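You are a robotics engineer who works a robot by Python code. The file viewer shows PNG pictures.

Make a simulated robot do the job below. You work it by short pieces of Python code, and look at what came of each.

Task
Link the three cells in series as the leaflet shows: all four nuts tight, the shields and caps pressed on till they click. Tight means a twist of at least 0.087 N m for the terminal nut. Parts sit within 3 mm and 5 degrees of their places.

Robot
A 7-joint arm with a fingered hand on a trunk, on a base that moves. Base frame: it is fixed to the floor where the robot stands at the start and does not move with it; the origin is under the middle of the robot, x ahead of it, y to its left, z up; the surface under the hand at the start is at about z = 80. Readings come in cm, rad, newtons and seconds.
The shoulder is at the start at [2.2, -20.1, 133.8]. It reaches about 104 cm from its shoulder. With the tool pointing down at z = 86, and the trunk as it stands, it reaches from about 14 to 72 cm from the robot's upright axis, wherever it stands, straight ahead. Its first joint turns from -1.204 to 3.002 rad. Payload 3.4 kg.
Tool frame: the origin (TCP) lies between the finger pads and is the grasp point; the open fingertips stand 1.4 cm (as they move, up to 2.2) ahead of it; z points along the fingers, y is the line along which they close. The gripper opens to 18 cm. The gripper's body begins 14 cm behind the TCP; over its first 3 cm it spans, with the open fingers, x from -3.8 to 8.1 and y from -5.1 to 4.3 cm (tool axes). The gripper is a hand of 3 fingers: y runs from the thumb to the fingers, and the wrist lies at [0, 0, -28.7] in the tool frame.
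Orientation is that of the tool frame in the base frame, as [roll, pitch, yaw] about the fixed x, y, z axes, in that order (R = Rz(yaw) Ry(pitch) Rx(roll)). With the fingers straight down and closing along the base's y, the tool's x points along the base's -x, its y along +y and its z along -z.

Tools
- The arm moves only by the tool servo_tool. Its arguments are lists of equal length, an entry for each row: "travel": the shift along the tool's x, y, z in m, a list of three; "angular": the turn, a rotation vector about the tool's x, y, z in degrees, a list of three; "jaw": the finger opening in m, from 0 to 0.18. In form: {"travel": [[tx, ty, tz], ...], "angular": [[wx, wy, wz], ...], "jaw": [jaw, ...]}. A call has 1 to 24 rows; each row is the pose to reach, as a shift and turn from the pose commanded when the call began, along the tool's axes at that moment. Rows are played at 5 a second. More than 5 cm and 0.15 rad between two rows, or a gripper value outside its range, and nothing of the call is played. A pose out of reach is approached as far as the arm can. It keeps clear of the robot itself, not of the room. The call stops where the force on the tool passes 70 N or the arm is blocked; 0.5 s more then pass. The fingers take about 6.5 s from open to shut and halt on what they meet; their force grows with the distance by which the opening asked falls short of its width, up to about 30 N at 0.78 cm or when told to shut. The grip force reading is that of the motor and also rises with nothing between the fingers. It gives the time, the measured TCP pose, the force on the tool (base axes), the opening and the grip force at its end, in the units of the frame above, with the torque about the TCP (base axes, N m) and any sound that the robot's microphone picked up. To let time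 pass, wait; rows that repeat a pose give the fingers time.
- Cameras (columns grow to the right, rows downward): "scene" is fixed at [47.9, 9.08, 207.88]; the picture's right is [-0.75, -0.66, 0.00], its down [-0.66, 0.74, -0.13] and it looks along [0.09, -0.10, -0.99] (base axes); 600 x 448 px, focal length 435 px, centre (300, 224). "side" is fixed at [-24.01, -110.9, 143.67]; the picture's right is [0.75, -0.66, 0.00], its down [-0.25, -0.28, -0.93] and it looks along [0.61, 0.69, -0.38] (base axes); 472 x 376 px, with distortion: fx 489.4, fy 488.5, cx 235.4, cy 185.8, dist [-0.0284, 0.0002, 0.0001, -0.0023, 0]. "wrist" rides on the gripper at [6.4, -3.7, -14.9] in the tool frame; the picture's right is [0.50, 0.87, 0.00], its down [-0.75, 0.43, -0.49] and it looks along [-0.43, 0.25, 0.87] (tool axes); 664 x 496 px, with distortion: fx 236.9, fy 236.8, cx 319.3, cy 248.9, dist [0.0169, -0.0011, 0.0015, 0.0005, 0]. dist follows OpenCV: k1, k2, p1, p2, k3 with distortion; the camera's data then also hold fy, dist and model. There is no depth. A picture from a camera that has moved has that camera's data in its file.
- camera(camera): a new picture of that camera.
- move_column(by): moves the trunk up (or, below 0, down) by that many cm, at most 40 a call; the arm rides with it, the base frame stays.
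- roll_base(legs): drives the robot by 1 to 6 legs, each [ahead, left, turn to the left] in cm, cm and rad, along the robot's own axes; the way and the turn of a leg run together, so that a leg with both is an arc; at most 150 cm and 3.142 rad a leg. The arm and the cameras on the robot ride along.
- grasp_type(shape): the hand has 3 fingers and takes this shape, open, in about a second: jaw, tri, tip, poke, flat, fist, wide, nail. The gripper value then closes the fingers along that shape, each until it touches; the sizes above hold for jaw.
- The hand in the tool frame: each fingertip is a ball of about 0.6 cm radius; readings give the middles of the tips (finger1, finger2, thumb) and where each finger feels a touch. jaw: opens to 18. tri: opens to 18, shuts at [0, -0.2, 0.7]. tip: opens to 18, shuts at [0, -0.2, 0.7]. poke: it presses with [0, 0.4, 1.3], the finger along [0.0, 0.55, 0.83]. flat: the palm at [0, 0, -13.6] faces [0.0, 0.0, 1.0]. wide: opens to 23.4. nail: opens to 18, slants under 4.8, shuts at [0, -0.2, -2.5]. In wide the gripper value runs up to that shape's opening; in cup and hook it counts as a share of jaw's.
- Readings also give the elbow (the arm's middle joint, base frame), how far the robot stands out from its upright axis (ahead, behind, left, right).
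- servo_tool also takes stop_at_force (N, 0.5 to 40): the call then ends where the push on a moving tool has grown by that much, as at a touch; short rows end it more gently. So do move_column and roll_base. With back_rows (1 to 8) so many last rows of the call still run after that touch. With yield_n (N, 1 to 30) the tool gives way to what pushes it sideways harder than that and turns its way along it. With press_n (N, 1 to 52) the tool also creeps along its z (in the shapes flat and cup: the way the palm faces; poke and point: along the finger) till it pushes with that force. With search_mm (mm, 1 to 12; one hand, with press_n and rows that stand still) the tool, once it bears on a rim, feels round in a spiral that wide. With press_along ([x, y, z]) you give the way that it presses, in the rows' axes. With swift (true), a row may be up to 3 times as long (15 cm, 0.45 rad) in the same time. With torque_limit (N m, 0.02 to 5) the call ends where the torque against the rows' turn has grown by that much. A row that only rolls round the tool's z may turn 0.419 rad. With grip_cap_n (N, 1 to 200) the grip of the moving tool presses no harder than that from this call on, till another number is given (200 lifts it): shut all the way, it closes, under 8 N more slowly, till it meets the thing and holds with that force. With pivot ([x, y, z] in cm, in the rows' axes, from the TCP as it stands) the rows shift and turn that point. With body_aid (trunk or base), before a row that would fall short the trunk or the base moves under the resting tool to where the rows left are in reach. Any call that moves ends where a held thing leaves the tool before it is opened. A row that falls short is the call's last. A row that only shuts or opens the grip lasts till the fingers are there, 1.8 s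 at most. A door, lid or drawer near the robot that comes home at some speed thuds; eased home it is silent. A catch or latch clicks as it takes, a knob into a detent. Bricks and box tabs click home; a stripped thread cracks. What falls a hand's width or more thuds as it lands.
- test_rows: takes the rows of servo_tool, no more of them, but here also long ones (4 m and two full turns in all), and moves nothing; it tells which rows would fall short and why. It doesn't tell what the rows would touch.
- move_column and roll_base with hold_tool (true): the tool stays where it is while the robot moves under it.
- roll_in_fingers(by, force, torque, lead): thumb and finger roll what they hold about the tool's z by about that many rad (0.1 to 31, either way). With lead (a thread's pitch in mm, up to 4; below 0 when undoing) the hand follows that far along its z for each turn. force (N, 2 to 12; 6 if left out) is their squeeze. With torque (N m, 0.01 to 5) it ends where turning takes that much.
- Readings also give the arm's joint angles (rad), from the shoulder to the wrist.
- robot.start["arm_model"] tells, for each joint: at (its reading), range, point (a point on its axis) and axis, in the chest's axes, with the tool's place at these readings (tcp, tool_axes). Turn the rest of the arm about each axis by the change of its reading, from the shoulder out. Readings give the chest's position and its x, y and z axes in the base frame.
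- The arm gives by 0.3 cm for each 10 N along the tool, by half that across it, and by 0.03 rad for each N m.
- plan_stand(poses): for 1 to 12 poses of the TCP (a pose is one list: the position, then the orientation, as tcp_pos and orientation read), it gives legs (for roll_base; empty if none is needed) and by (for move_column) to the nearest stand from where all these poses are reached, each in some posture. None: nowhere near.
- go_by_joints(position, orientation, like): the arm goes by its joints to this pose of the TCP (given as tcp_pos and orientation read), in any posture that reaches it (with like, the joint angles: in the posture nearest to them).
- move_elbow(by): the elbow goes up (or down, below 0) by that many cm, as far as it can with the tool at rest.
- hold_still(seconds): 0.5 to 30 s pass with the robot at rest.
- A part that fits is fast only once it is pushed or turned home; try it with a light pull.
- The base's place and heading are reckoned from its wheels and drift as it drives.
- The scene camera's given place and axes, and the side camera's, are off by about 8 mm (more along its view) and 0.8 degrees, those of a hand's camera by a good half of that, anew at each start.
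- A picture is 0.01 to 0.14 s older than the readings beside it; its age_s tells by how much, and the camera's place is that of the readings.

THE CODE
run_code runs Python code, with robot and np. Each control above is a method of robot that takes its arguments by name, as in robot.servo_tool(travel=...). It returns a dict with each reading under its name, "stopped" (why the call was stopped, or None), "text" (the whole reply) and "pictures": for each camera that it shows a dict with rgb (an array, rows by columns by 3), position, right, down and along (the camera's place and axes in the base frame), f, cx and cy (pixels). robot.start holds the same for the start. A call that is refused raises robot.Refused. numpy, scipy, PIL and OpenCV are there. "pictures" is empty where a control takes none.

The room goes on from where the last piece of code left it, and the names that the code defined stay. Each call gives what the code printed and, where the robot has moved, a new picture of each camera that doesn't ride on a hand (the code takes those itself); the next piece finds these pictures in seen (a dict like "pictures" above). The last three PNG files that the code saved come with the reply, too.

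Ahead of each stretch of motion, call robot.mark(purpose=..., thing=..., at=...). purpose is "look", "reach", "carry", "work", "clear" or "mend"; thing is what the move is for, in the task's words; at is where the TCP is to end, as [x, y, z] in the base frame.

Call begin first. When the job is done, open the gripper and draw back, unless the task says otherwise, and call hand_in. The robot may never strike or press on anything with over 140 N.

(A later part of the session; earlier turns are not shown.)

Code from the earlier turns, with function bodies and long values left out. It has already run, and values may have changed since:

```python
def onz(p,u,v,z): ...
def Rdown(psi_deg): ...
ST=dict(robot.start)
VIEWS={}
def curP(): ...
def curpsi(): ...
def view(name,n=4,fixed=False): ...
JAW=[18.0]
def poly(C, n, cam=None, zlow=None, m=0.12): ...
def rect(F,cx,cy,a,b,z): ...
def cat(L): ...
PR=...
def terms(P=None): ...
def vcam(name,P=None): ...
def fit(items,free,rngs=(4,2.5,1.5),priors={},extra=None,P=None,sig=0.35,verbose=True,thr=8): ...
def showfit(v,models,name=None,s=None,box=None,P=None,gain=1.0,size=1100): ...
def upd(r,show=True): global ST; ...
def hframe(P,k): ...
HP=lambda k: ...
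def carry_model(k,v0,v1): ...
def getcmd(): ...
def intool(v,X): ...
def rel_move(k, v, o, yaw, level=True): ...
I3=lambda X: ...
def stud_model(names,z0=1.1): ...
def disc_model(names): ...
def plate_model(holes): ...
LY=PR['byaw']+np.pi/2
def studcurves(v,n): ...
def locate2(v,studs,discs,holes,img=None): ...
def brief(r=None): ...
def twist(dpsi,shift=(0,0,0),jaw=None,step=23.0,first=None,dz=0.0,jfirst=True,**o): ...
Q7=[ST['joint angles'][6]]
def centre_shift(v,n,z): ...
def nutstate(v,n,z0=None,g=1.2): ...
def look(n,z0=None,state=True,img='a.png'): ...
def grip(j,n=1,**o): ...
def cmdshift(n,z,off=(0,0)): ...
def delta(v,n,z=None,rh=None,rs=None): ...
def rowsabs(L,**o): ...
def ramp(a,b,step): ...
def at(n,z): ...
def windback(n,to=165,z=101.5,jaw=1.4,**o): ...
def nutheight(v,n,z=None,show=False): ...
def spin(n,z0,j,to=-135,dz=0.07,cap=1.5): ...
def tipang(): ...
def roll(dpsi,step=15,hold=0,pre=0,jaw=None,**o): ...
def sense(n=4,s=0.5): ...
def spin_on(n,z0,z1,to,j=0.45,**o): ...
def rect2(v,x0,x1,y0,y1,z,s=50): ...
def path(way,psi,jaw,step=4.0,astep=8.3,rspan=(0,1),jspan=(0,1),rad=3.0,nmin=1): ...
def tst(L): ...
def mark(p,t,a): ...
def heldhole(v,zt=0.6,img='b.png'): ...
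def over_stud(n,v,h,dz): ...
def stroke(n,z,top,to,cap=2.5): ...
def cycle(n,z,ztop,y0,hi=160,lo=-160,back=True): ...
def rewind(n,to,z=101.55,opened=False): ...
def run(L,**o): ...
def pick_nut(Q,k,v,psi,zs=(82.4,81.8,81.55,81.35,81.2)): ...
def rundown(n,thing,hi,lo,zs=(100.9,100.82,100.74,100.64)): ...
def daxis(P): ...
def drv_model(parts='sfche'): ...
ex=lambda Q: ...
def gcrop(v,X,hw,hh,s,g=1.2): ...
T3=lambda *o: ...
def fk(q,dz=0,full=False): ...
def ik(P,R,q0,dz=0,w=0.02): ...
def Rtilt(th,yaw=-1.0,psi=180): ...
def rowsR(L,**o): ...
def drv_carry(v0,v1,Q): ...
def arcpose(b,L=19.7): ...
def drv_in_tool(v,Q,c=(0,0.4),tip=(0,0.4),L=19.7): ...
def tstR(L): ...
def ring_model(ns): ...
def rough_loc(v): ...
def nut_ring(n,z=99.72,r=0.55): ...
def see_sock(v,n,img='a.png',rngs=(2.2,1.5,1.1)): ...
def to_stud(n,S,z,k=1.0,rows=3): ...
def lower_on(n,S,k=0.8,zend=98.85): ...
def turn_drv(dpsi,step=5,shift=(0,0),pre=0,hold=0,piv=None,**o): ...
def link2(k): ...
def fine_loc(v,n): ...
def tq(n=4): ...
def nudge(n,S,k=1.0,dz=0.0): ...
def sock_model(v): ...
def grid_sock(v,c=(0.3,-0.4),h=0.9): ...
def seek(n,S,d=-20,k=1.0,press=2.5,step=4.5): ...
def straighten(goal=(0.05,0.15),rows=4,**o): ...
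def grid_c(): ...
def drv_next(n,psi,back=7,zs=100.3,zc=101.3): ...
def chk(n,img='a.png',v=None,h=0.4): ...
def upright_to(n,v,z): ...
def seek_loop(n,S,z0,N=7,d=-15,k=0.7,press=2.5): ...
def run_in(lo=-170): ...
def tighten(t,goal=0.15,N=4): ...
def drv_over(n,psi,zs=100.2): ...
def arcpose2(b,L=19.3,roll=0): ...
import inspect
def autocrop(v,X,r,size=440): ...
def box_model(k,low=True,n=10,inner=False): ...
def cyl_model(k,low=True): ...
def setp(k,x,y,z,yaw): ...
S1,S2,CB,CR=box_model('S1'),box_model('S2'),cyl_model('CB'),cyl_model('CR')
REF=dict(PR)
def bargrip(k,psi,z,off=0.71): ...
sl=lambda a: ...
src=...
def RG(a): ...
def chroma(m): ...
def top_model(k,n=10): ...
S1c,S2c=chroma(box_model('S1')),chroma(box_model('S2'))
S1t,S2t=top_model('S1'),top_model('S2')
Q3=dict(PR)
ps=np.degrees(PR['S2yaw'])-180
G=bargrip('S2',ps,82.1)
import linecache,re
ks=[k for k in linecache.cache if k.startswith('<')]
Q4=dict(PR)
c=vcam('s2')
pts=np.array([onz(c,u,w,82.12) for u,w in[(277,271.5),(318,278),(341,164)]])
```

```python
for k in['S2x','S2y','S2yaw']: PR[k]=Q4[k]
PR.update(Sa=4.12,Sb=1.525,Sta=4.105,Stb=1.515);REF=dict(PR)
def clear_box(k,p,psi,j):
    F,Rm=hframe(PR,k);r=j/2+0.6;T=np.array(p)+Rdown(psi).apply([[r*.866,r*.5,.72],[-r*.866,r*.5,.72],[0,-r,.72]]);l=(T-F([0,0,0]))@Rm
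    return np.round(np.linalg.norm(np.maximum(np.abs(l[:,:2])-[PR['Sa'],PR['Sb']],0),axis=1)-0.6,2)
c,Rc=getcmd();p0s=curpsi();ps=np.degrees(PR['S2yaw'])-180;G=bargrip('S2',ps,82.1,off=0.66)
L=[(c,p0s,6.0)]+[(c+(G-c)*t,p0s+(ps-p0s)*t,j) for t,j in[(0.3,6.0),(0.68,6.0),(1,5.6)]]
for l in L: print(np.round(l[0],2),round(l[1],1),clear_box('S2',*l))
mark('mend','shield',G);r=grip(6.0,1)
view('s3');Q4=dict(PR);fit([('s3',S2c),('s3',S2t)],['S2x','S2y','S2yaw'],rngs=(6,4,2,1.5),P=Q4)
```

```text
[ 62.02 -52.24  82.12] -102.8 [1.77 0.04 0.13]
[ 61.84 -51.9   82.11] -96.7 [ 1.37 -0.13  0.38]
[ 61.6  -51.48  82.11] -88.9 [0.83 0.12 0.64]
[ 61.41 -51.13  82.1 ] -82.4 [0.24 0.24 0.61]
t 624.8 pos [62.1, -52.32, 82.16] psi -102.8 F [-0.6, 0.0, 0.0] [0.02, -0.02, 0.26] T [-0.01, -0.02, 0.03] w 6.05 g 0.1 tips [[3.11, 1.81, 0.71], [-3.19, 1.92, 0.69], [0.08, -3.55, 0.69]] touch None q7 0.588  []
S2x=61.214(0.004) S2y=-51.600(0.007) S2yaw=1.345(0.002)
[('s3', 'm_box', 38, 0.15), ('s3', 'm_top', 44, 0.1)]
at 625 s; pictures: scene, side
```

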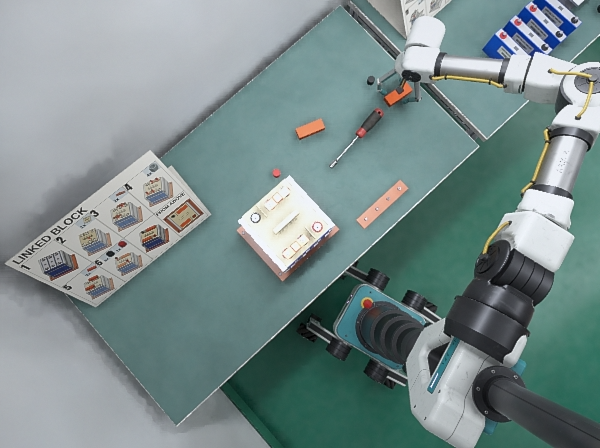

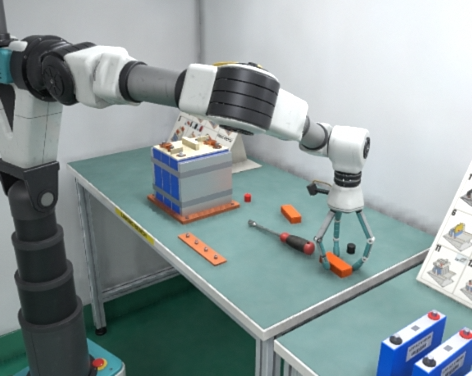

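```python
REF.update({k:Q4[k] for k in HP('S2')});fit([('s3',S2c),('s3',S2t)],['S2x','S2y','S2yaw'],rngs=(3,1.5),P=Q4)
for k in['S2x','S2y','S2yaw']: PR[k]=Q4[k]
ps=np.degrees(PR['S2yaw'])-180;G=bargrip('S2',ps,82.05,off=0.66);G[:2]-=(curP()-getcmd()[0])[:2];print(G,ps,clear_box('S2',G,ps,5.4))
mark('mend','shield',G);c=getcmd()[0]
r=rowsabs([((c+G)/2,ps,5.6),(G,ps,5.2)])
r=grip(3.8,2,grip_cap_n=7)
view('s4');fit([('s4',S2c),('s4',S2t)],['S2x','S2y','S2yaw'],rngs=(6,4,2,1.5));print(intool('s4',hframe(PR,'S2')[0]([0,0,0])))
showfit('s4',[S2c,S2t],'a.png',box=(200,100,440,340),s=4)
```

```text
S2x=61.220(0.003) S2y=-51.607(0.005) S2yaw=1.343(0.001)
[('s3', 'm_box', 32, 0.14), ('s3', 'm_top', 57, 0.15)]
[ 61.771 -51.723  82.05 ] -103.02548598025082 [0.09 0.09 0.61]
t 625.7 pos [61.82, -51.84, 81.93] psi -102.8 F [-0.1, 0.5, 0.0]  T [0.03, 0.01, 0.0] w 5.18 g 0.0 tips [[2.81, 1.57, 0.7], [-2.67, 1.59, 0.67], [0.01, -3.26, 0.74]] touch None q7 0.606  []
t 627.2 pos [61.81, -51.85, 81.92] psi -102.8 F [0.6, -0.1, -0.5] [-0.04, -0.14, -0.02] T [0.01, 0.01, -0.01] w 3.92 g 5.9 tips [[1.56, 1.18, 0.64], [-1.75, 1.23, 0.48], [0.01, -2.71, 0.65]] touch [[1.61, 0.87, 0.59], [-1.69, 0.7, 0.63], [-0.03, -2.34, 0.76]] q7 0.604  []
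S2x=61.015(0.004) S2y=-51.831(0.004) S2yaw=1.338(0.002)
[('s4', 'm_box', 45, 0.2), ('s4', 'm_top', 68, 0.16)]
[-0.216 -0.84   1.873]
at 627 s; pictures: scene, side, a.png
```

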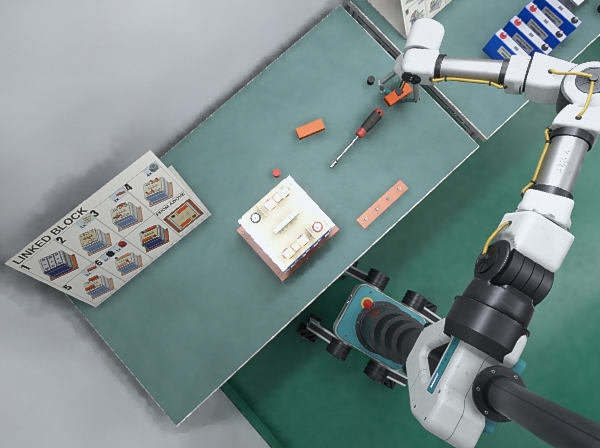

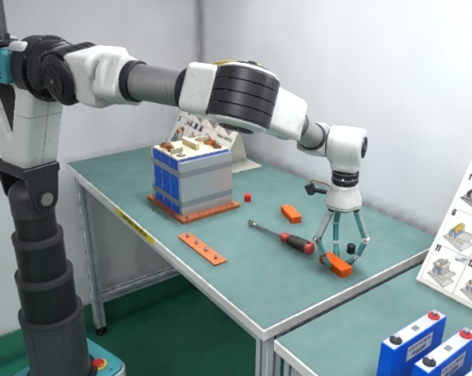

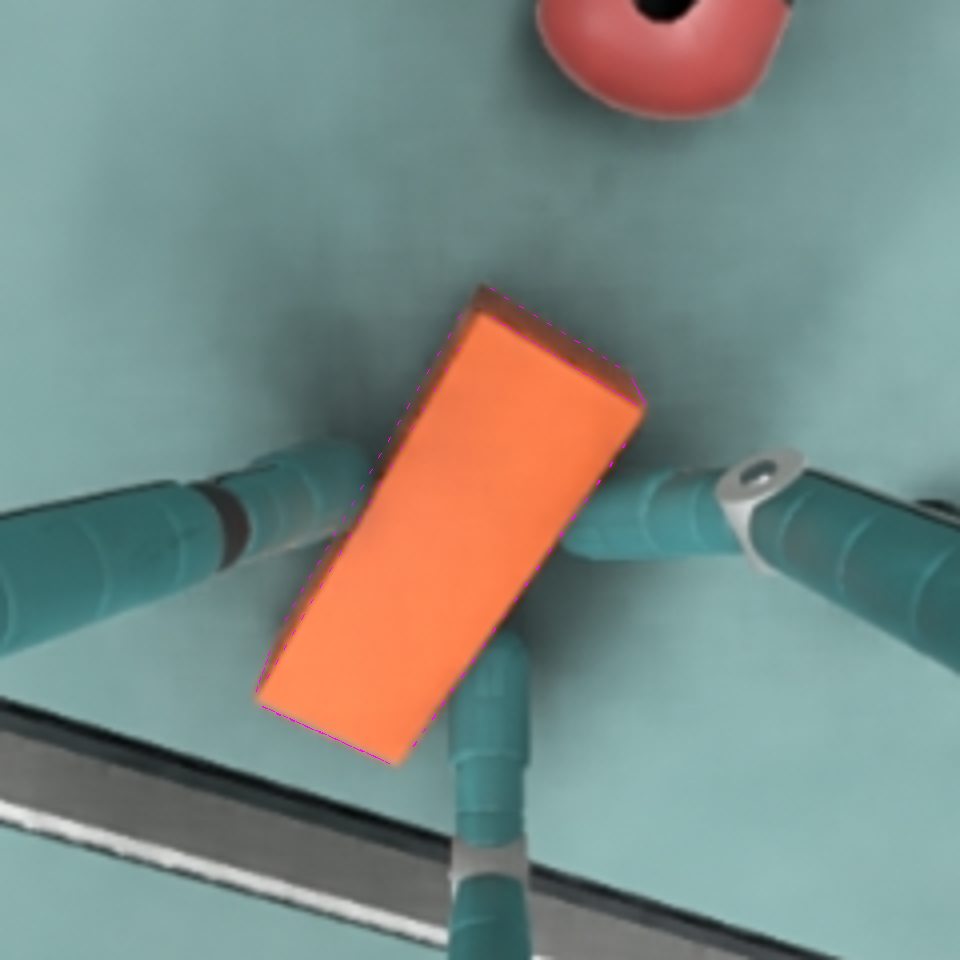

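```python
near=(terms()['nm']+terms()['nl'])/2;far=(terms()['fm']+terms()['fr'])/2;print(near,far,LY)
o=intool('s4',hframe(PR,'S2')[0]([0,0,0]));ps=curpsi()+np.degrees(LY-PR['S2yaw']);Gn=np.r_[near[:2],98.27]-Rdown(ps).apply(o);print(Gn,ps)
mark('carry','shield',Gn)
r=upd(robot.move_column(by=16),False);brief();Q7[0]=ST['joint angles'][6]
if not r['stopped']:
    view('s5');carry_model('S2','s4','s5');REF=dict(PR);pri={k:(PR[k],s) for k,s in zip(['S2z','S2rx','S2ry'],[0.08,0.03,0.03])}
    fit([('s5',S2c),('s5',S2t)],HP('S2'),rngs=(4,2,1.5),priors=pri);print(intool('s5',hframe(PR,'S2')[0]([0,0,0])),ST['joint angles'])
    L=path([[60.5,-30,105],[57,-8,105],[Gn[0],Gn[1],104.8],[Gn[0],Gn[1],102.7]],ps,JAW[0],step=4.2);ok=tst(L)
    showfit('s5',[S2c,S2t],'a.png',box=(200,100,440,340),s=4)
```

```text
[52.598  4.008 97.836] [64.216 -2.215 97.836] 1.4682219367575593
[ 53.454   4.146 100.143] -95.30503027437314
t 629.9 pos [61.83, -51.76, 97.95] psi -102.9 F [0.0, 0.4, -0.3]  T [-0.02, 0.01, -0.01] w 4.01 g 6.8 tips [[1.99, 1.1, 0.7], [-1.98, 1.24, 0.62], [0.01, -2.71, 0.65]] touch [[1.96, 0.68, 0.72], [-1.97, 0.68, 0.67], [0.07, -2.24, 0.7]] q7 0.606  []
S2x=61.078(0.007) S2y=-51.762(0.011) S2z=95.887(0.019) S2rx=-0.000(0.004) S2ry=-0.013(0.003) S2yaw=1.345(0.002)
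[('s5', 'm_box', 53, 0.12), ('s5', 'm_top', 67, 0.08)]
[-0.203 -0.852  1.939] [0.082, 1.566, -0.497, 1.733, 1.489, -1.162, 0.606]
16 every row is in reach
fingertips at the last pose, as now bent (base frame): [[54.8, 6.1, 102.0], [54.5, 2.1, 102.1], [50.8, 4.4, 102.0]]
at 630 s; pictures: scene, side, a.png
```

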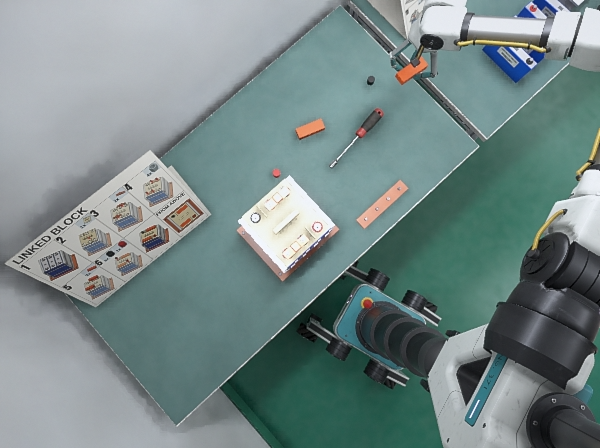

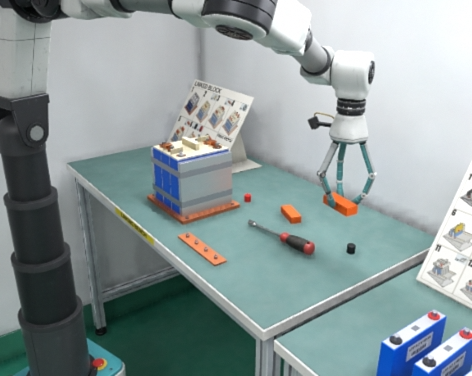

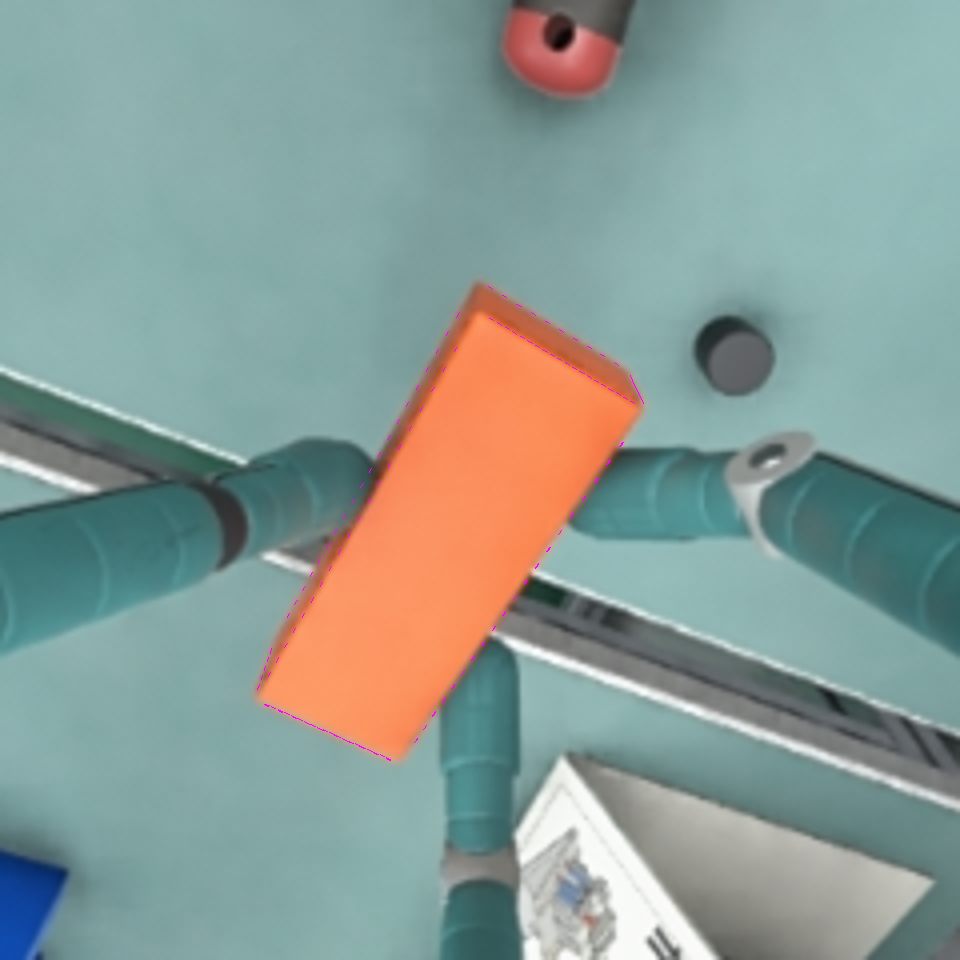

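```python
mark('carry','shield',Gn);run(L)
view('s6');rough_loc('s6');locate2('s6',['fl'],['nr','fl'],[],None)
def track(k,v0,v1,ms,sz=0.05,sr=0.02,rngs=(3,2,1.3)):
    global REF
    carry_model(k,v0,v1);REF=dict(PR);pri={k+a:(PR[k+a],s) for a,s in zip(['z','rx','ry'],[sz,sr,sr])}
    fit([(v1,m) for m in ms],HP(k) if k[0]=='S' else [a for a in HP(k) if a!=k+'yaw'],rngs=rngs,priors=pri);print('in tool',intool(v1,hframe(PR,k)[0]([0,0,0])))
track('S2','s5','s6',[S2t])
showfit('s6',[S2c,S2t,plate_model([]),disc_model(['nr','fl']),stud_model(['fl','nr'])],'a.png',size=1300);print(ST['joint angles'])
```

```text
t 633.8 pos [53.4, 4.02, 102.83] psi -95.4 F [-0.2, 0.1, 0.5]  T [0.02, -0.03, -0.02] w 4.0 g 6.4 tips [[1.99, 1.1, 0.7], [-1.98, 1.24, 0.62], [0.01, -2.71, 0.65]] touch [[1.97, 0.74, 0.69], [-2.03, 0.74, 0.61], [0.07, -2.42, 0.67]] q7 1.798  []
s6_0=-0.045(0.029) s6_1=-0.065(0.028) s6_2=0.154(0.020) s6_3=0.000(0.001) s6_4=-0.001(0.001) s6_5=-0.001(0.001) qx=58.455(0.014) qy=0.945(0.015) qyaw=-0.102(0.001)
[('s6', 'm_pl', 53, 0.11), ('s6', 'm_studs', 1, 0.46), ('s6', 'm_disc', 17, 0.16)]
plate shift -0.005078192800098691 0.0010028585928087974 tool [ 53.583   3.919 102.644] [-3.137 -0.001  1.477]
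S2x=52.654(0.022) S2y=3.756(0.024) S2z=100.615(0.037) S2rx=0.029(0.010) S2ry=0.001(0.006) S2yaw=1.483(0.002)
[('s6', 'm_top', 68, 0.12)]
in tool [-0.253 -0.901  2.032]
[0.998, 0.653, -1.312, 2.255, 1.154, -1.763, 1.798]
at 634 s; pictures: scene, side, a.png
```

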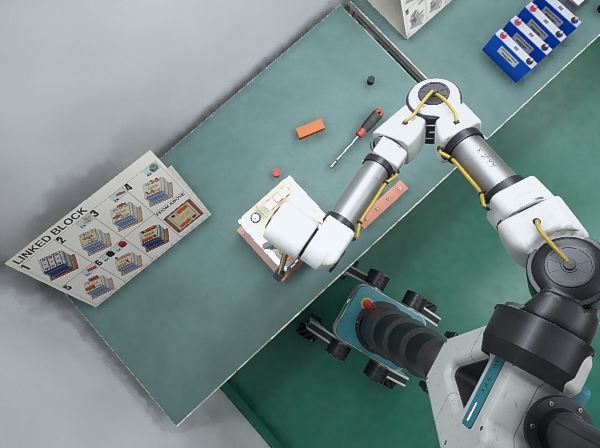

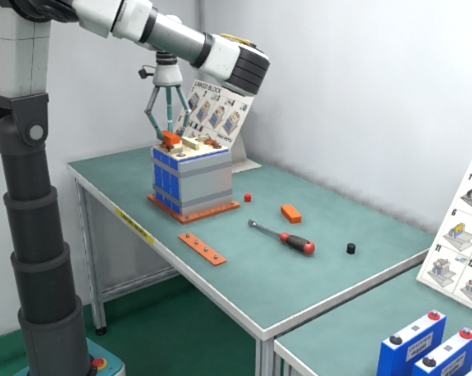

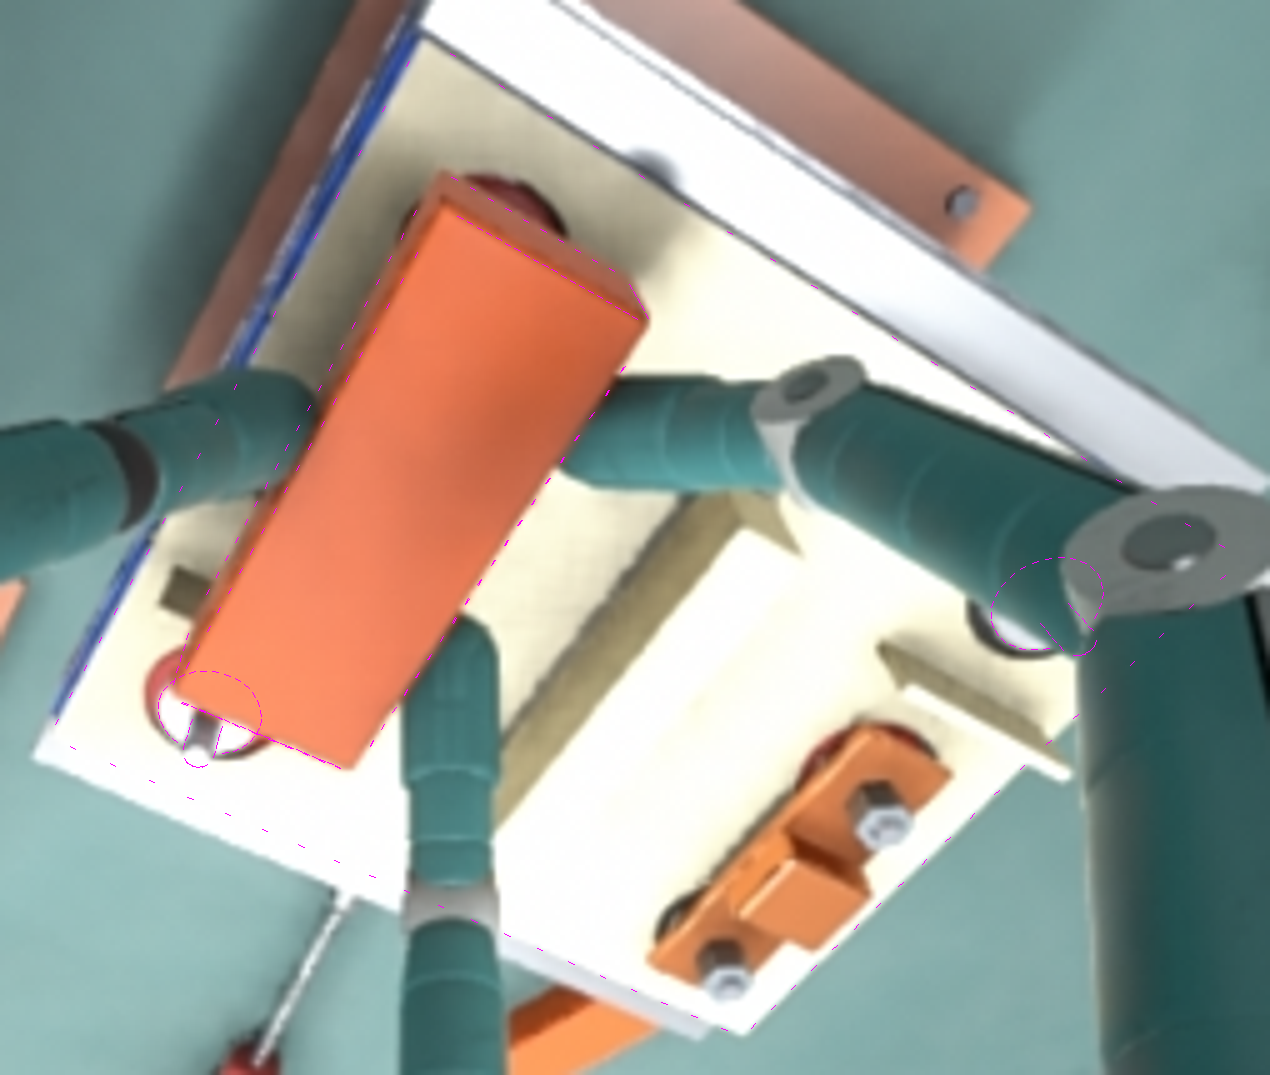

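```python
carry_model('S2','s6','s6');fit([('s6',S2c),('s6',S2t)],HP('S2'),rngs=(2,1.3),priors={'S2z':(100.68,0.04),'S2rx':(0,0.02),'S2ry':(0,0.02)})
TN=np.array([52.57,3.97])
p,R_=rel_move('S2','s6',[*TN,100.15],LY,level=False);ps=curpsi()+np.degrees(LY-PR['S2yaw'])
r=rowsabs([(p,ps,JAW[0]),(p-[0,0,0.45],ps,JAW[0]),(p-[0,0,0.9],ps,JAW[0])],stop_at_force=3)
view('s7');rough_loc('s7');locate2('s7',['nr'],['nr','fl'],[],None);track('S2','s6','s7',[S2t,S2c])
showfit('s7',[S2c,S2t,plate_model([]),disc_model(['nr','fl']),stud_model(['fl','nr'])],'a.png',size=1300)
```

```text
S2x=52.676(0.008) S2y=3.771(0.013) S2z=100.634(0.022) S2rx=0.015(0.005) S2ry=-0.004(0.004) S2yaw=1.489(0.002)
[('s6', 'm_box', 46, 0.24), ('s6', 'm_top', 68, 0.14)]
shift [-0.103  0.18  -0.484] turn [ 0.   0.  -1.2]
t 635.2 pos [53.23, 4.01, 101.51] psi -96.4 F [0.1, -0.5, 0.8]  T [0.01, 0.0, -0.02] w 4.0 g 7.3 tips [[1.99, 1.1, 0.7], [-1.98, 1.24, 0.62], [0.01, -2.71, 0.65]] touch [[2.0, 0.69, 0.72], [-2.02, 0.72, 0.63], [-0.05, -2.45, 0.68]] q7 1.81  []
s7_0=0.102(0.027) s7_1=0.009(0.025) s7_2=-0.027(0.019) s7_3=-0.000(0.001) s7_4=0.000(0.001) s7_5=0.001(0.001) qx=58.456(0.011) qy=0.958(0.013) qyaw=-0.103(0.001)
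[('s7', 'm_pl', 53, 0.06), ('s7', 'm_studs', 8, 0.24), ('s7', 'm_disc', 31, 0.36)]
plate shift -0.003436856586446879 0.013993651469877855 tool [ 53.365   3.995 101.428] [-3.138 -0.002  1.457]
S2x=52.449(0.008) S2y=3.867(0.014) S2z=99.428(0.024) S2rx=0.019(0.005) S2ry=-0.003(0.004) S2yaw=1.468(0.002)
[('s7', 'm_top', 68, 0.15), ('s7', 'm_box', 50, 0.39)]
in tool [-0.236 -0.887  2.002]
at 635 s; pictures: scene, side, a.png
```

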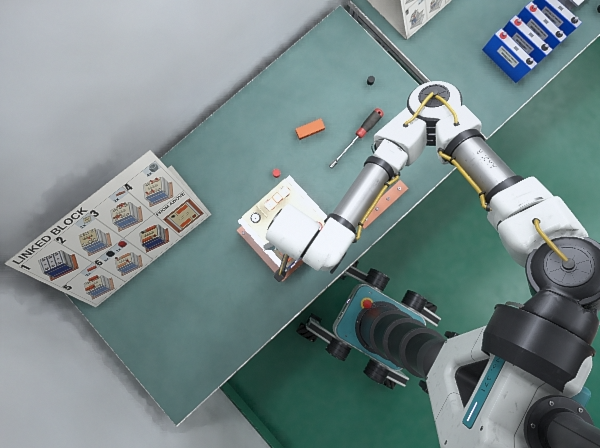

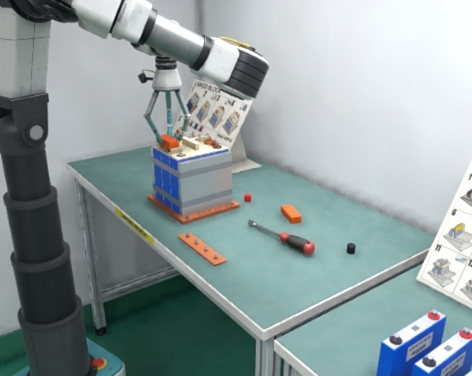

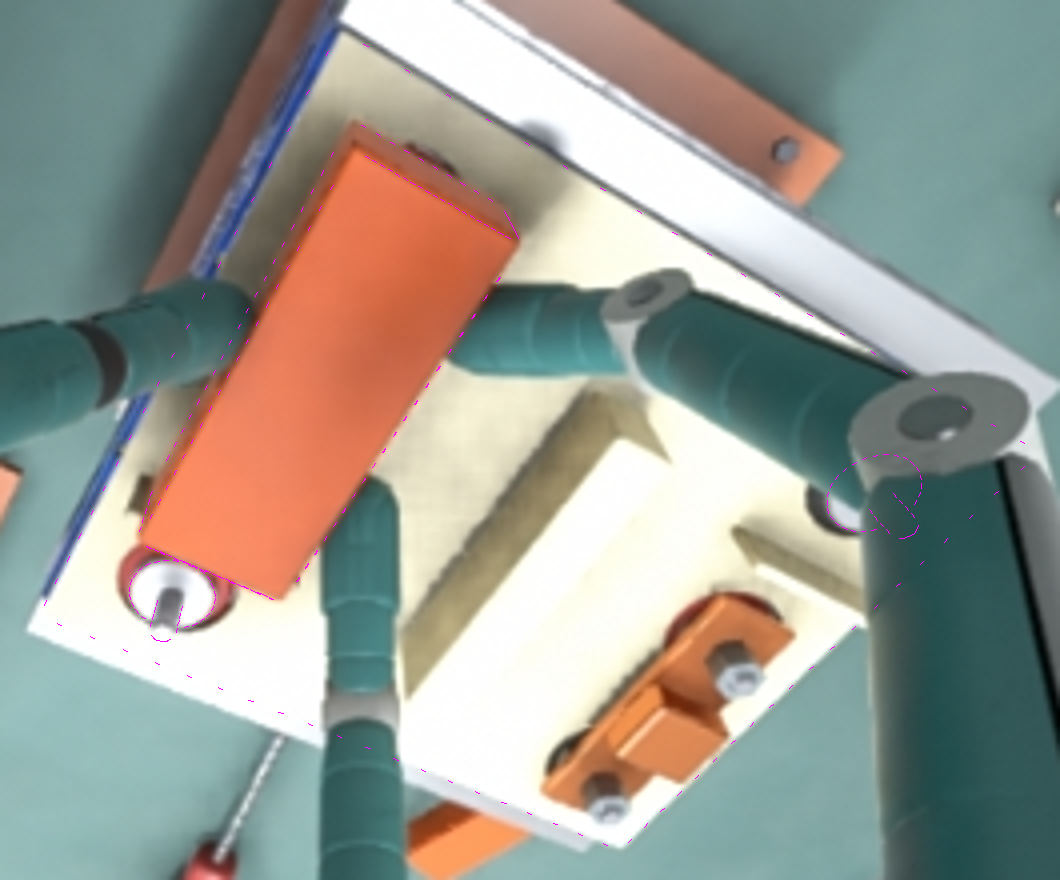

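```python
c=getcmd()[0];print(c,curP());p=c+[0.12,0.11,0];z0=curP()[2]-PR['S2z']
mark('work','shield',[p[0],p[1],98.27+z0])
r=rowsabs([([p[0],p[1],z0+z],ps,JAW[0]) for z in (99.15,98.9,98.65,98.45,98.3,98.15,98.0)],stop_at_force=7)
print(r['text'][-400:])
view('s8');rough_loc('s8');locate2('s8',['nr'],['nr','fl'],[],None);track('S2','s7','s8',[S2t,S2c],sz=0.3,sr=0.06,rngs=(5,3,2,1.3))
showfit('s8',[S2c,S2t,plate_model([]),disc_model(['nr','fl']),stud_model(['fl','nr'])],'a.png',size=1300)
```

```text
[ 53.255   4.179 101.49 ] [ 53.23   4.01 101.51]
t 636.9 pos [53.49, 4.28, 100.25] psi -96.4 F [1.0, -0.4, 3.1]  T [0.0, 0.06, 0.02] w 4.13 g 6.6 tips [[2.01, 1.14, 0.68], [-2.04, 1.14, 0.56], [0.01, -2.71, 0.65]] touch [[2.05, 0.68, 0.67], [-2.04, 0.6, 0.57], [-0.08, -2.34, 0.65]] q7 1.798  []
 angles: [0.962, 0.648, -1.34, 2.227, 1.094, -1.731, 1.798]
elbow: [47.71, -31.63, 124.98]
joints allow a turn about the tool's z of: [1.396, -4.887]
trunk travel left (down, up): [-53.5, 0.7]
robot x, y, heading: [10.51, 2.51, 0.202]
stands out: [47.8, 27.0, 27.0, 48.6]
chest position: [11.37, 1.93, 142.92]
chest axes: [[0.9797, 0.2003, -0.0018], [-0.2003, 0.9797, 0.0036], [0.0025, -0.0032, 1.0]]
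s8_0=-0.084(0.025) s8_1=0.027(0.024) s8_2=-0.076(0.017) s8_3=-0.001(0.001) s8_4=-0.000(0.001) s8_5=0.001(0.001) qx=58.465(0.010) qy=0.973(0.013) qyaw=-0.103(0.001)
[('s8', 'm_pl', 51, 0.11), ('s8', 'm_studs', 8, 0.13), ('s8', 'm_disc', 33, 0.34)]
plate shift 0.005551908882608814 0.029557544601176877 tool [ 53.473   4.185 100.284] [-3.139 -0.004  1.458]
S2x=52.574(0.008) S2y=4.060(0.012) S2z=98.371(0.022) S2rx=0.003(0.005) S2ry=-0.008(0.003) S2yaw=1.464(0.002)
[('s8', 'm_top', 68, 0.11), ('s8', 'm_box', 50, 0.23)]
in tool [-0.232 -0.875  1.914]
at 637 s; pictures: scene, side, a.png
```

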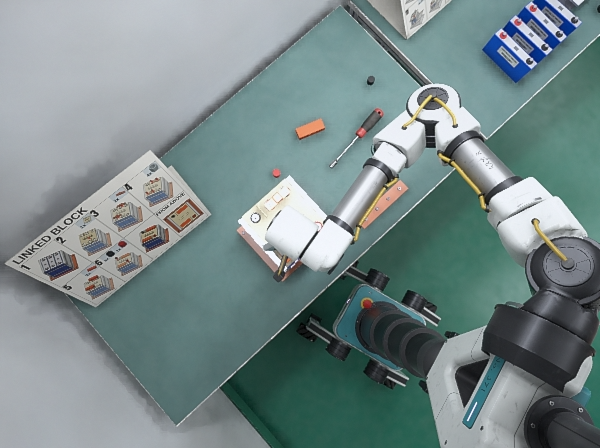

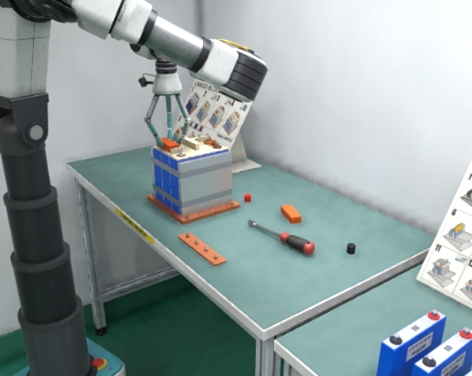

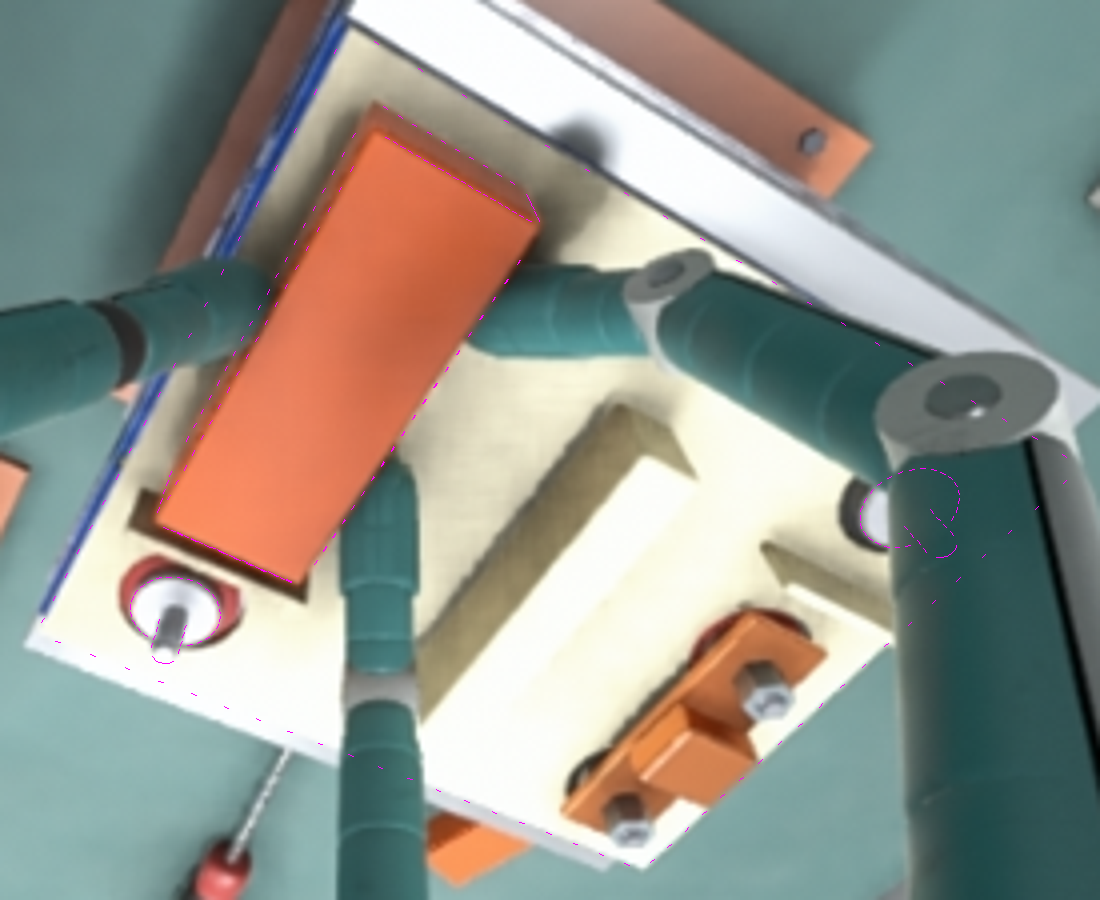

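```python
c=getcmd()[0];print(c)
r=rowsabs([(c-[0,0.04*min(1,d/0.2),d],ps,JAW[0]) for d in (0.1,0.2,0.3,0.4,0.45)],stop_at_force=11)
print(r['text'])
view('s9');rough_loc('s9');locate2('s9',['nr'],['nr','fl'],[],None);REF=dict(PR)
def refit(k,v,ms,sz=0.1,sr=0.04,rngs=(3,2,1.3)):
    global REF
    REF=dict(PR);pri={k+a:(PR[k+a],s) for a,s in zip(['z','rx','ry'],[sz,sr,sr])}
    fit([(v,m) for m in ms],HP(k) if k[0]=='S' else [a for a in HP(k) if a!=k+'yaw'],rngs=rngs,priors=pri);print('in tool',intool(v,hframe(PR,k)[0]([0,0,0])))
refit('S2','s9',[S2t,S2c])
```

```text
[ 53.376   4.29  100.097]
t 638.1 pos [53.36, 4.2, 100.23] psi -96.4 F [0.9, -1.4, 8.7]  T [-0.01, 0.07, 0.03] w 4.19 g 7.4 tips [[2.01, 1.14, 0.68], [-2.04, 1.14, 0.56], [0.01, -2.71, 0.65]] touch [[1.99, 0.68, 0.66], [-1.99, 0.82, 0.7], [-0.08, -2.32, 0.73]] q7 1.794  ['heard: snap']
time: 638.1
tcp_pos: [53.36, 4.2, 100.23]
orientation: [-3.139, -0.006, 1.459]
ft_force: [0.9, -1.4, 8.7]
torque: [-0.01, 0.07, 0.03]
gripper_width: 4.19
grasp_force: 7.4
shape: tip
fingertips: [[2.01, 1.14, 0.68], [-2.04, 1.14, 0.56], [0.01, -2.71, 0.65]]
touch: [[1.99, 0.68, 0.66], [-1.99, 0.82, 0.7], [-0.08, -2.32, 0.73]]
joint angles: [0.958, 0.648, -1.342, 2.224, 1.089, -1.728, 1.794]
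elbow: [47.89, -31.84, 124.76]
joints allow a turn about the tool's z of: [1.396, -4.887]
trunk travel left (down, up): [-53.5, 0.7]
robot x, y, heading: [10.51, 2.51, 0.202]
stands out: [47.8, 27.0, 27.0, 48.7]
chest position: [11.29, 1.99, 142.96]
chest axes: [[0.9797, 0.2003, -0.0014], [-0.2003, 0.9797, 0.0038], [0.0022, -0.0035, 1.0]]
heard: snap
s9_0=-0.035(0.025) s9_1=-0.001(0.022) s9_2=-0.013(0.017) s9_3=-0.000(0.001) s9_4=-0.001(0.001) s9_5=-0.000(0.001) qx=58.465(0.010) qy=0.959(0.012) qyaw=-0.102(0.001)
[('s9', 'm_pl', 53, 0.09), ('s9', 'm_studs', 9, 0.18), ('s9', 'm_disc', 35, 0.19)]
plate shift 0.0050202068544535905 0.015319616267396752 tool [ 53.507   4.164 100.076] [-3.14  -0.004  1.459]
S2x=52.609(0.008) S2y=4.019(0.012) S2z=98.290(0.021) S2rx=0.006(0.005) S2ry=-0.010(0.003) S2yaw=1.465(0.002)
[('s9', 'm_top', 67, 0.09), ('s9', 'm_box', 50, 0.18)]
in tool [-0.251 -0.873  1.787]
at 638 s; pictures: scene, side
```

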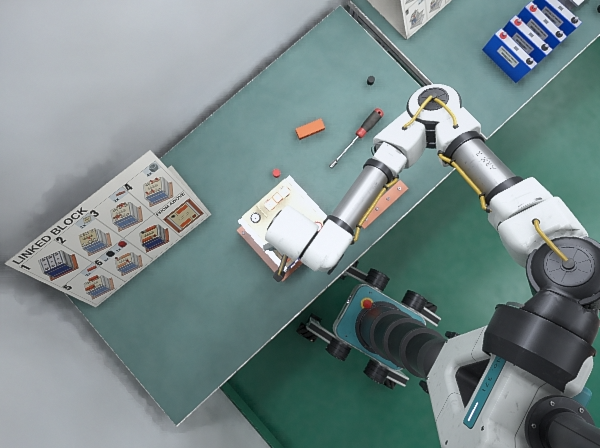

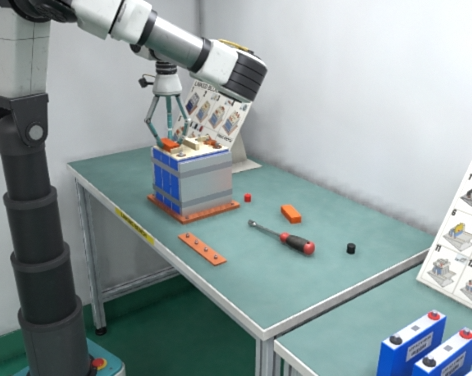

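```python
c=getcmd()[0];print(c)
mark('work','shield',[c[0],c[1],100.3])
r=rowsabs([([c[0],c[1],z],ps,JAW[0]) for z in (99.95,100.2,100.33)],stop_at_force=12)
view('s10');rough_loc('s10');locate2('s10',['nr'],['nr','fl'],[],None);refit('S2','s10',[S2t,S2c])
```

```text
[53.376  4.257 99.597]
t 639.1 pos [53.41, 4.2, 100.31] psi -96.4 F [1.7, -0.2, -3.3]  T [-0.01, -0.01, 0.0] w 4.17 g 7.0 tips [[2.01, 1.14, 0.68], [-2.0, 1.27, 0.63], [0.01, -2.71, 0.65]] touch [[1.97, 0.65, 0.58], [-1.96, 0.7, 0.59], [0.04, -2.24, 0.65]] q7 1.799  []
s10_0=0.019(0.025) s10_1=-0.064(0.023) s10_2=0.097(0.017) s10_3=-0.000(0.001) s10_4=-0.001(0.001) s10_5=0.001(0.001) qx=58.461(0.010) qy=0.974(0.013) qyaw=-0.103(0.001)
[('s10', 'm_pl', 50, 0.13), ('s10', 'm_studs', 8, 0.18), ('s10', 'm_disc', 34, 0.33)]
plate shift 0.0009154181485868662 0.030076445571555532 tool [ 53.491   4.159 100.207] [-3.138 -0.003  1.458]
S2x=52.604(0.010) S2y=4.015(0.012) S2z=98.273(0.021) S2rx=0.008(0.005) S2ry=-0.007(0.003) S2yaw=1.463(0.002)
[('s10', 'm_top', 69, 0.11), ('s10', 'm_box', 48, 0.25)]
in tool [-0.248 -0.858  1.936]
at 639 s; pictures: scene, side
```

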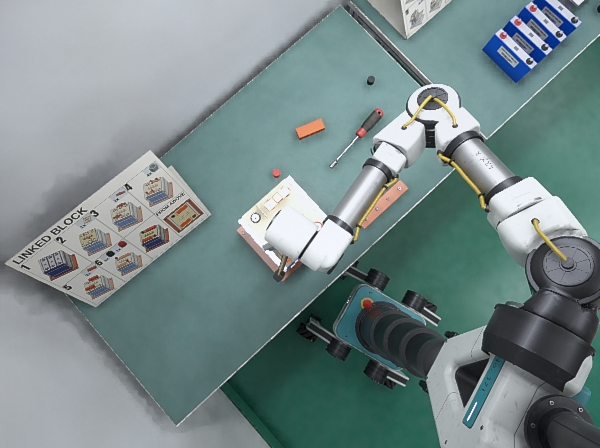

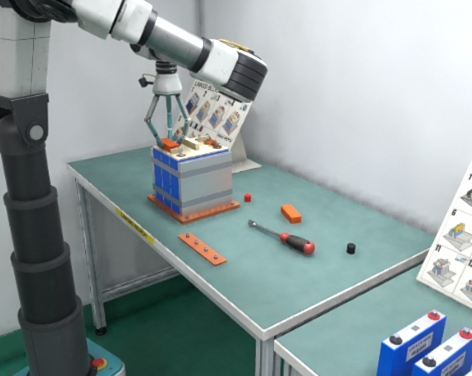

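```python
c=getcmd()[0];mark('clear','shield',c+[0,0,3.5])
r=rowsabs([(c-[0,0,0.1],ps,5.6)])
ps1=np.degrees(PR['S1yaw'])-180;G=bargrip('S1',ps1,82.15,off=0.76)
L=path([c+[0,0,4.6],[70.5,-19,104],[G[0],G[1],93],[G[0],G[1],85.5]],ps1,5.8,step=4.2,rspan=(0.12,0.8),rad=3)
for l in L[:4]: print(np.round(l[0],1))
if not r['stopped'] and not any(ST.get('touch') or []) and tst(L):
    mark('reach','shield',G);run(L)
    view('s11');REF=dict(PR);print([round(PR[k],3) for k in['S1x','S1y','S1yaw']]);fit([('s11',S1c),('s11',S1t)],['S1x','S1y','S1yaw'],rngs=(4,2,1.5))
    showfit('s11',[S1c,S1t],'a.png',box=(0,0,664,496),s=2)
```

```text
t 639.8 pos [53.39, 4.37, 100.31] psi -96.4 F [1.6, -0.2, 0.6]  T [0.0, -0.06, 0.01] w 4.47 g 0.2 tips [[2.16, 1.36, 0.72], [-2.2, 1.28, 0.72], [-0.05, -3.05, 0.74]] touch None q7 1.799  []
[ 53.4   4.3 102.4]
[ 54.8   2.2 104.9]
[ 57.3  -1.1 104.8]
[ 59.7  -4.4 104.6]
14 every row is in reach
fingertips at the last pose, as now bent (base frame): [[76.9, -24.6, 84.7], [74.7, -29.5, 84.7], [71.3, -25.0, 84.7]]
t 644.1 pos [74.62, -26.34, 85.38] psi -115.3 F [-0.1, 0.1, -0.1]  T [-0.01, 0.02, -0.02] w 5.75 g 0.0 tips [[3.0, 1.8, 0.72], [-3.07, 1.74, 0.8], [0.03, -3.5, 0.75]] touch None q7 1.154  []
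[73.744, -26.07, 1.131]
S1x=73.812(0.004) S1y=-26.029(0.004) S1yaw=1.131(0.002)
[('s11', 'm_box', 67, 0.15), ('s11', 'm_top', 80, 0.08)]
at 644 s; pictures: scene, side, a.png
```

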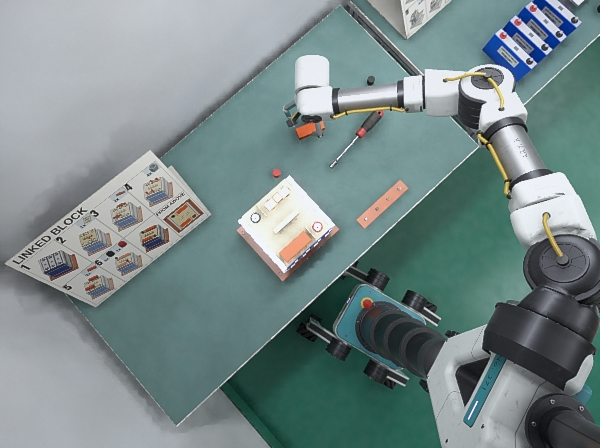

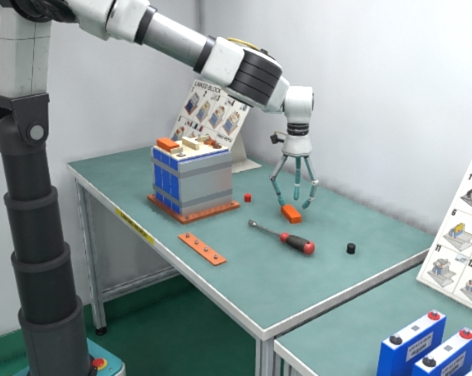

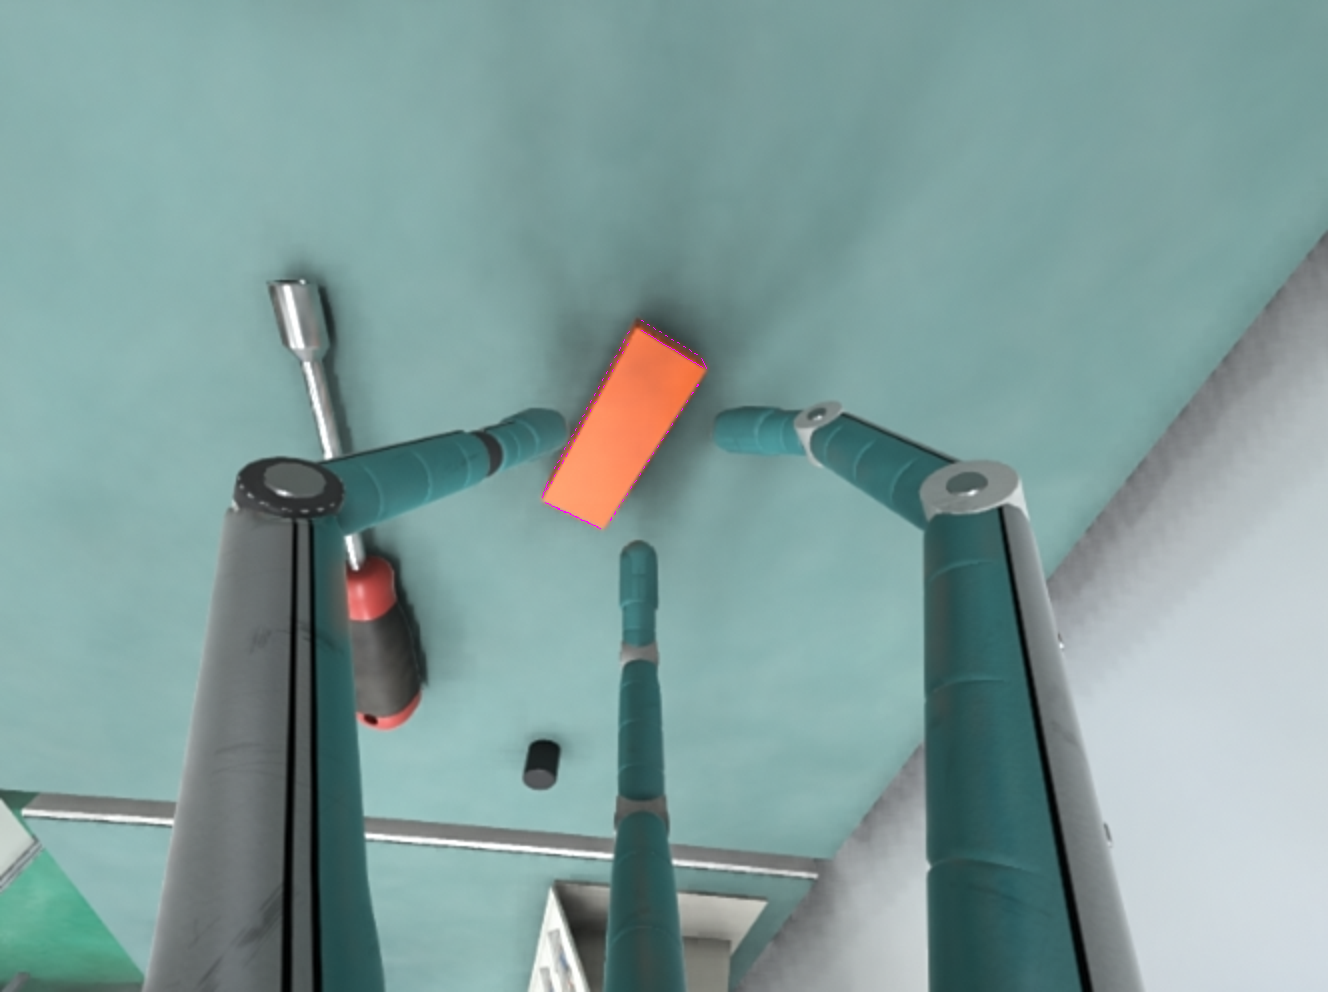

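```python
G=bargrip('S1',ps1,82.05,off=0.78);mark('reach','shield',G)
run(path([G],ps1,5.4,step=1.6));r=grip(3.8,2,grip_cap_n=7)
view('s12');REF=dict(PR);fit([('s12',S1c),('s12',S1t)],['S1x','S1y','S1yaw'],rngs=(5,3,1.5));o=intool('s12',hframe(PR,'S1')[0]([0,0,0]));print(o)
showfit('s12',[S1c,S1t],'a.png',box=(200,100,440,340),s=4)
```

```text
t 645.4 pos [74.54, -26.49, 82.17] psi -115.1 F [-0.4, -0.3, -0.2]  T [-0.01, 0.03, 0.01] w 5.5 g 0.1 tips [[2.9, 1.75, 0.84], [-2.86, 1.66, 0.78], [-0.02, -3.47, 0.73]] touch None q7 1.126  []
t 647.0 pos [74.55, -26.5, 82.17] psi -115.2 F [0.3, 0.4, -0.4] [-0.11, 0.04, -0.16] T [-0.01, 0.02, -0.02] w 3.88 g 2.8 tips [[1.8, 1.3, 0.73], [-1.81, 1.17, 0.7], [0.02, -2.75, 0.74]] touch [[1.82, 0.7, 0.67], [-1.83, 0.66, 0.68], [-0.06, -2.46, 0.66]] q7 1.127  []
S1x=73.713(0.004) S1y=-26.078(0.004) S1yaw=1.131(0.002)
[('s12', 'm_box', 45, 0.21), ('s12', 'm_top', 67, 0.09)]
[-0.054 -0.94   2.059]
at 647 s; pictures: scene, side, a.png
```

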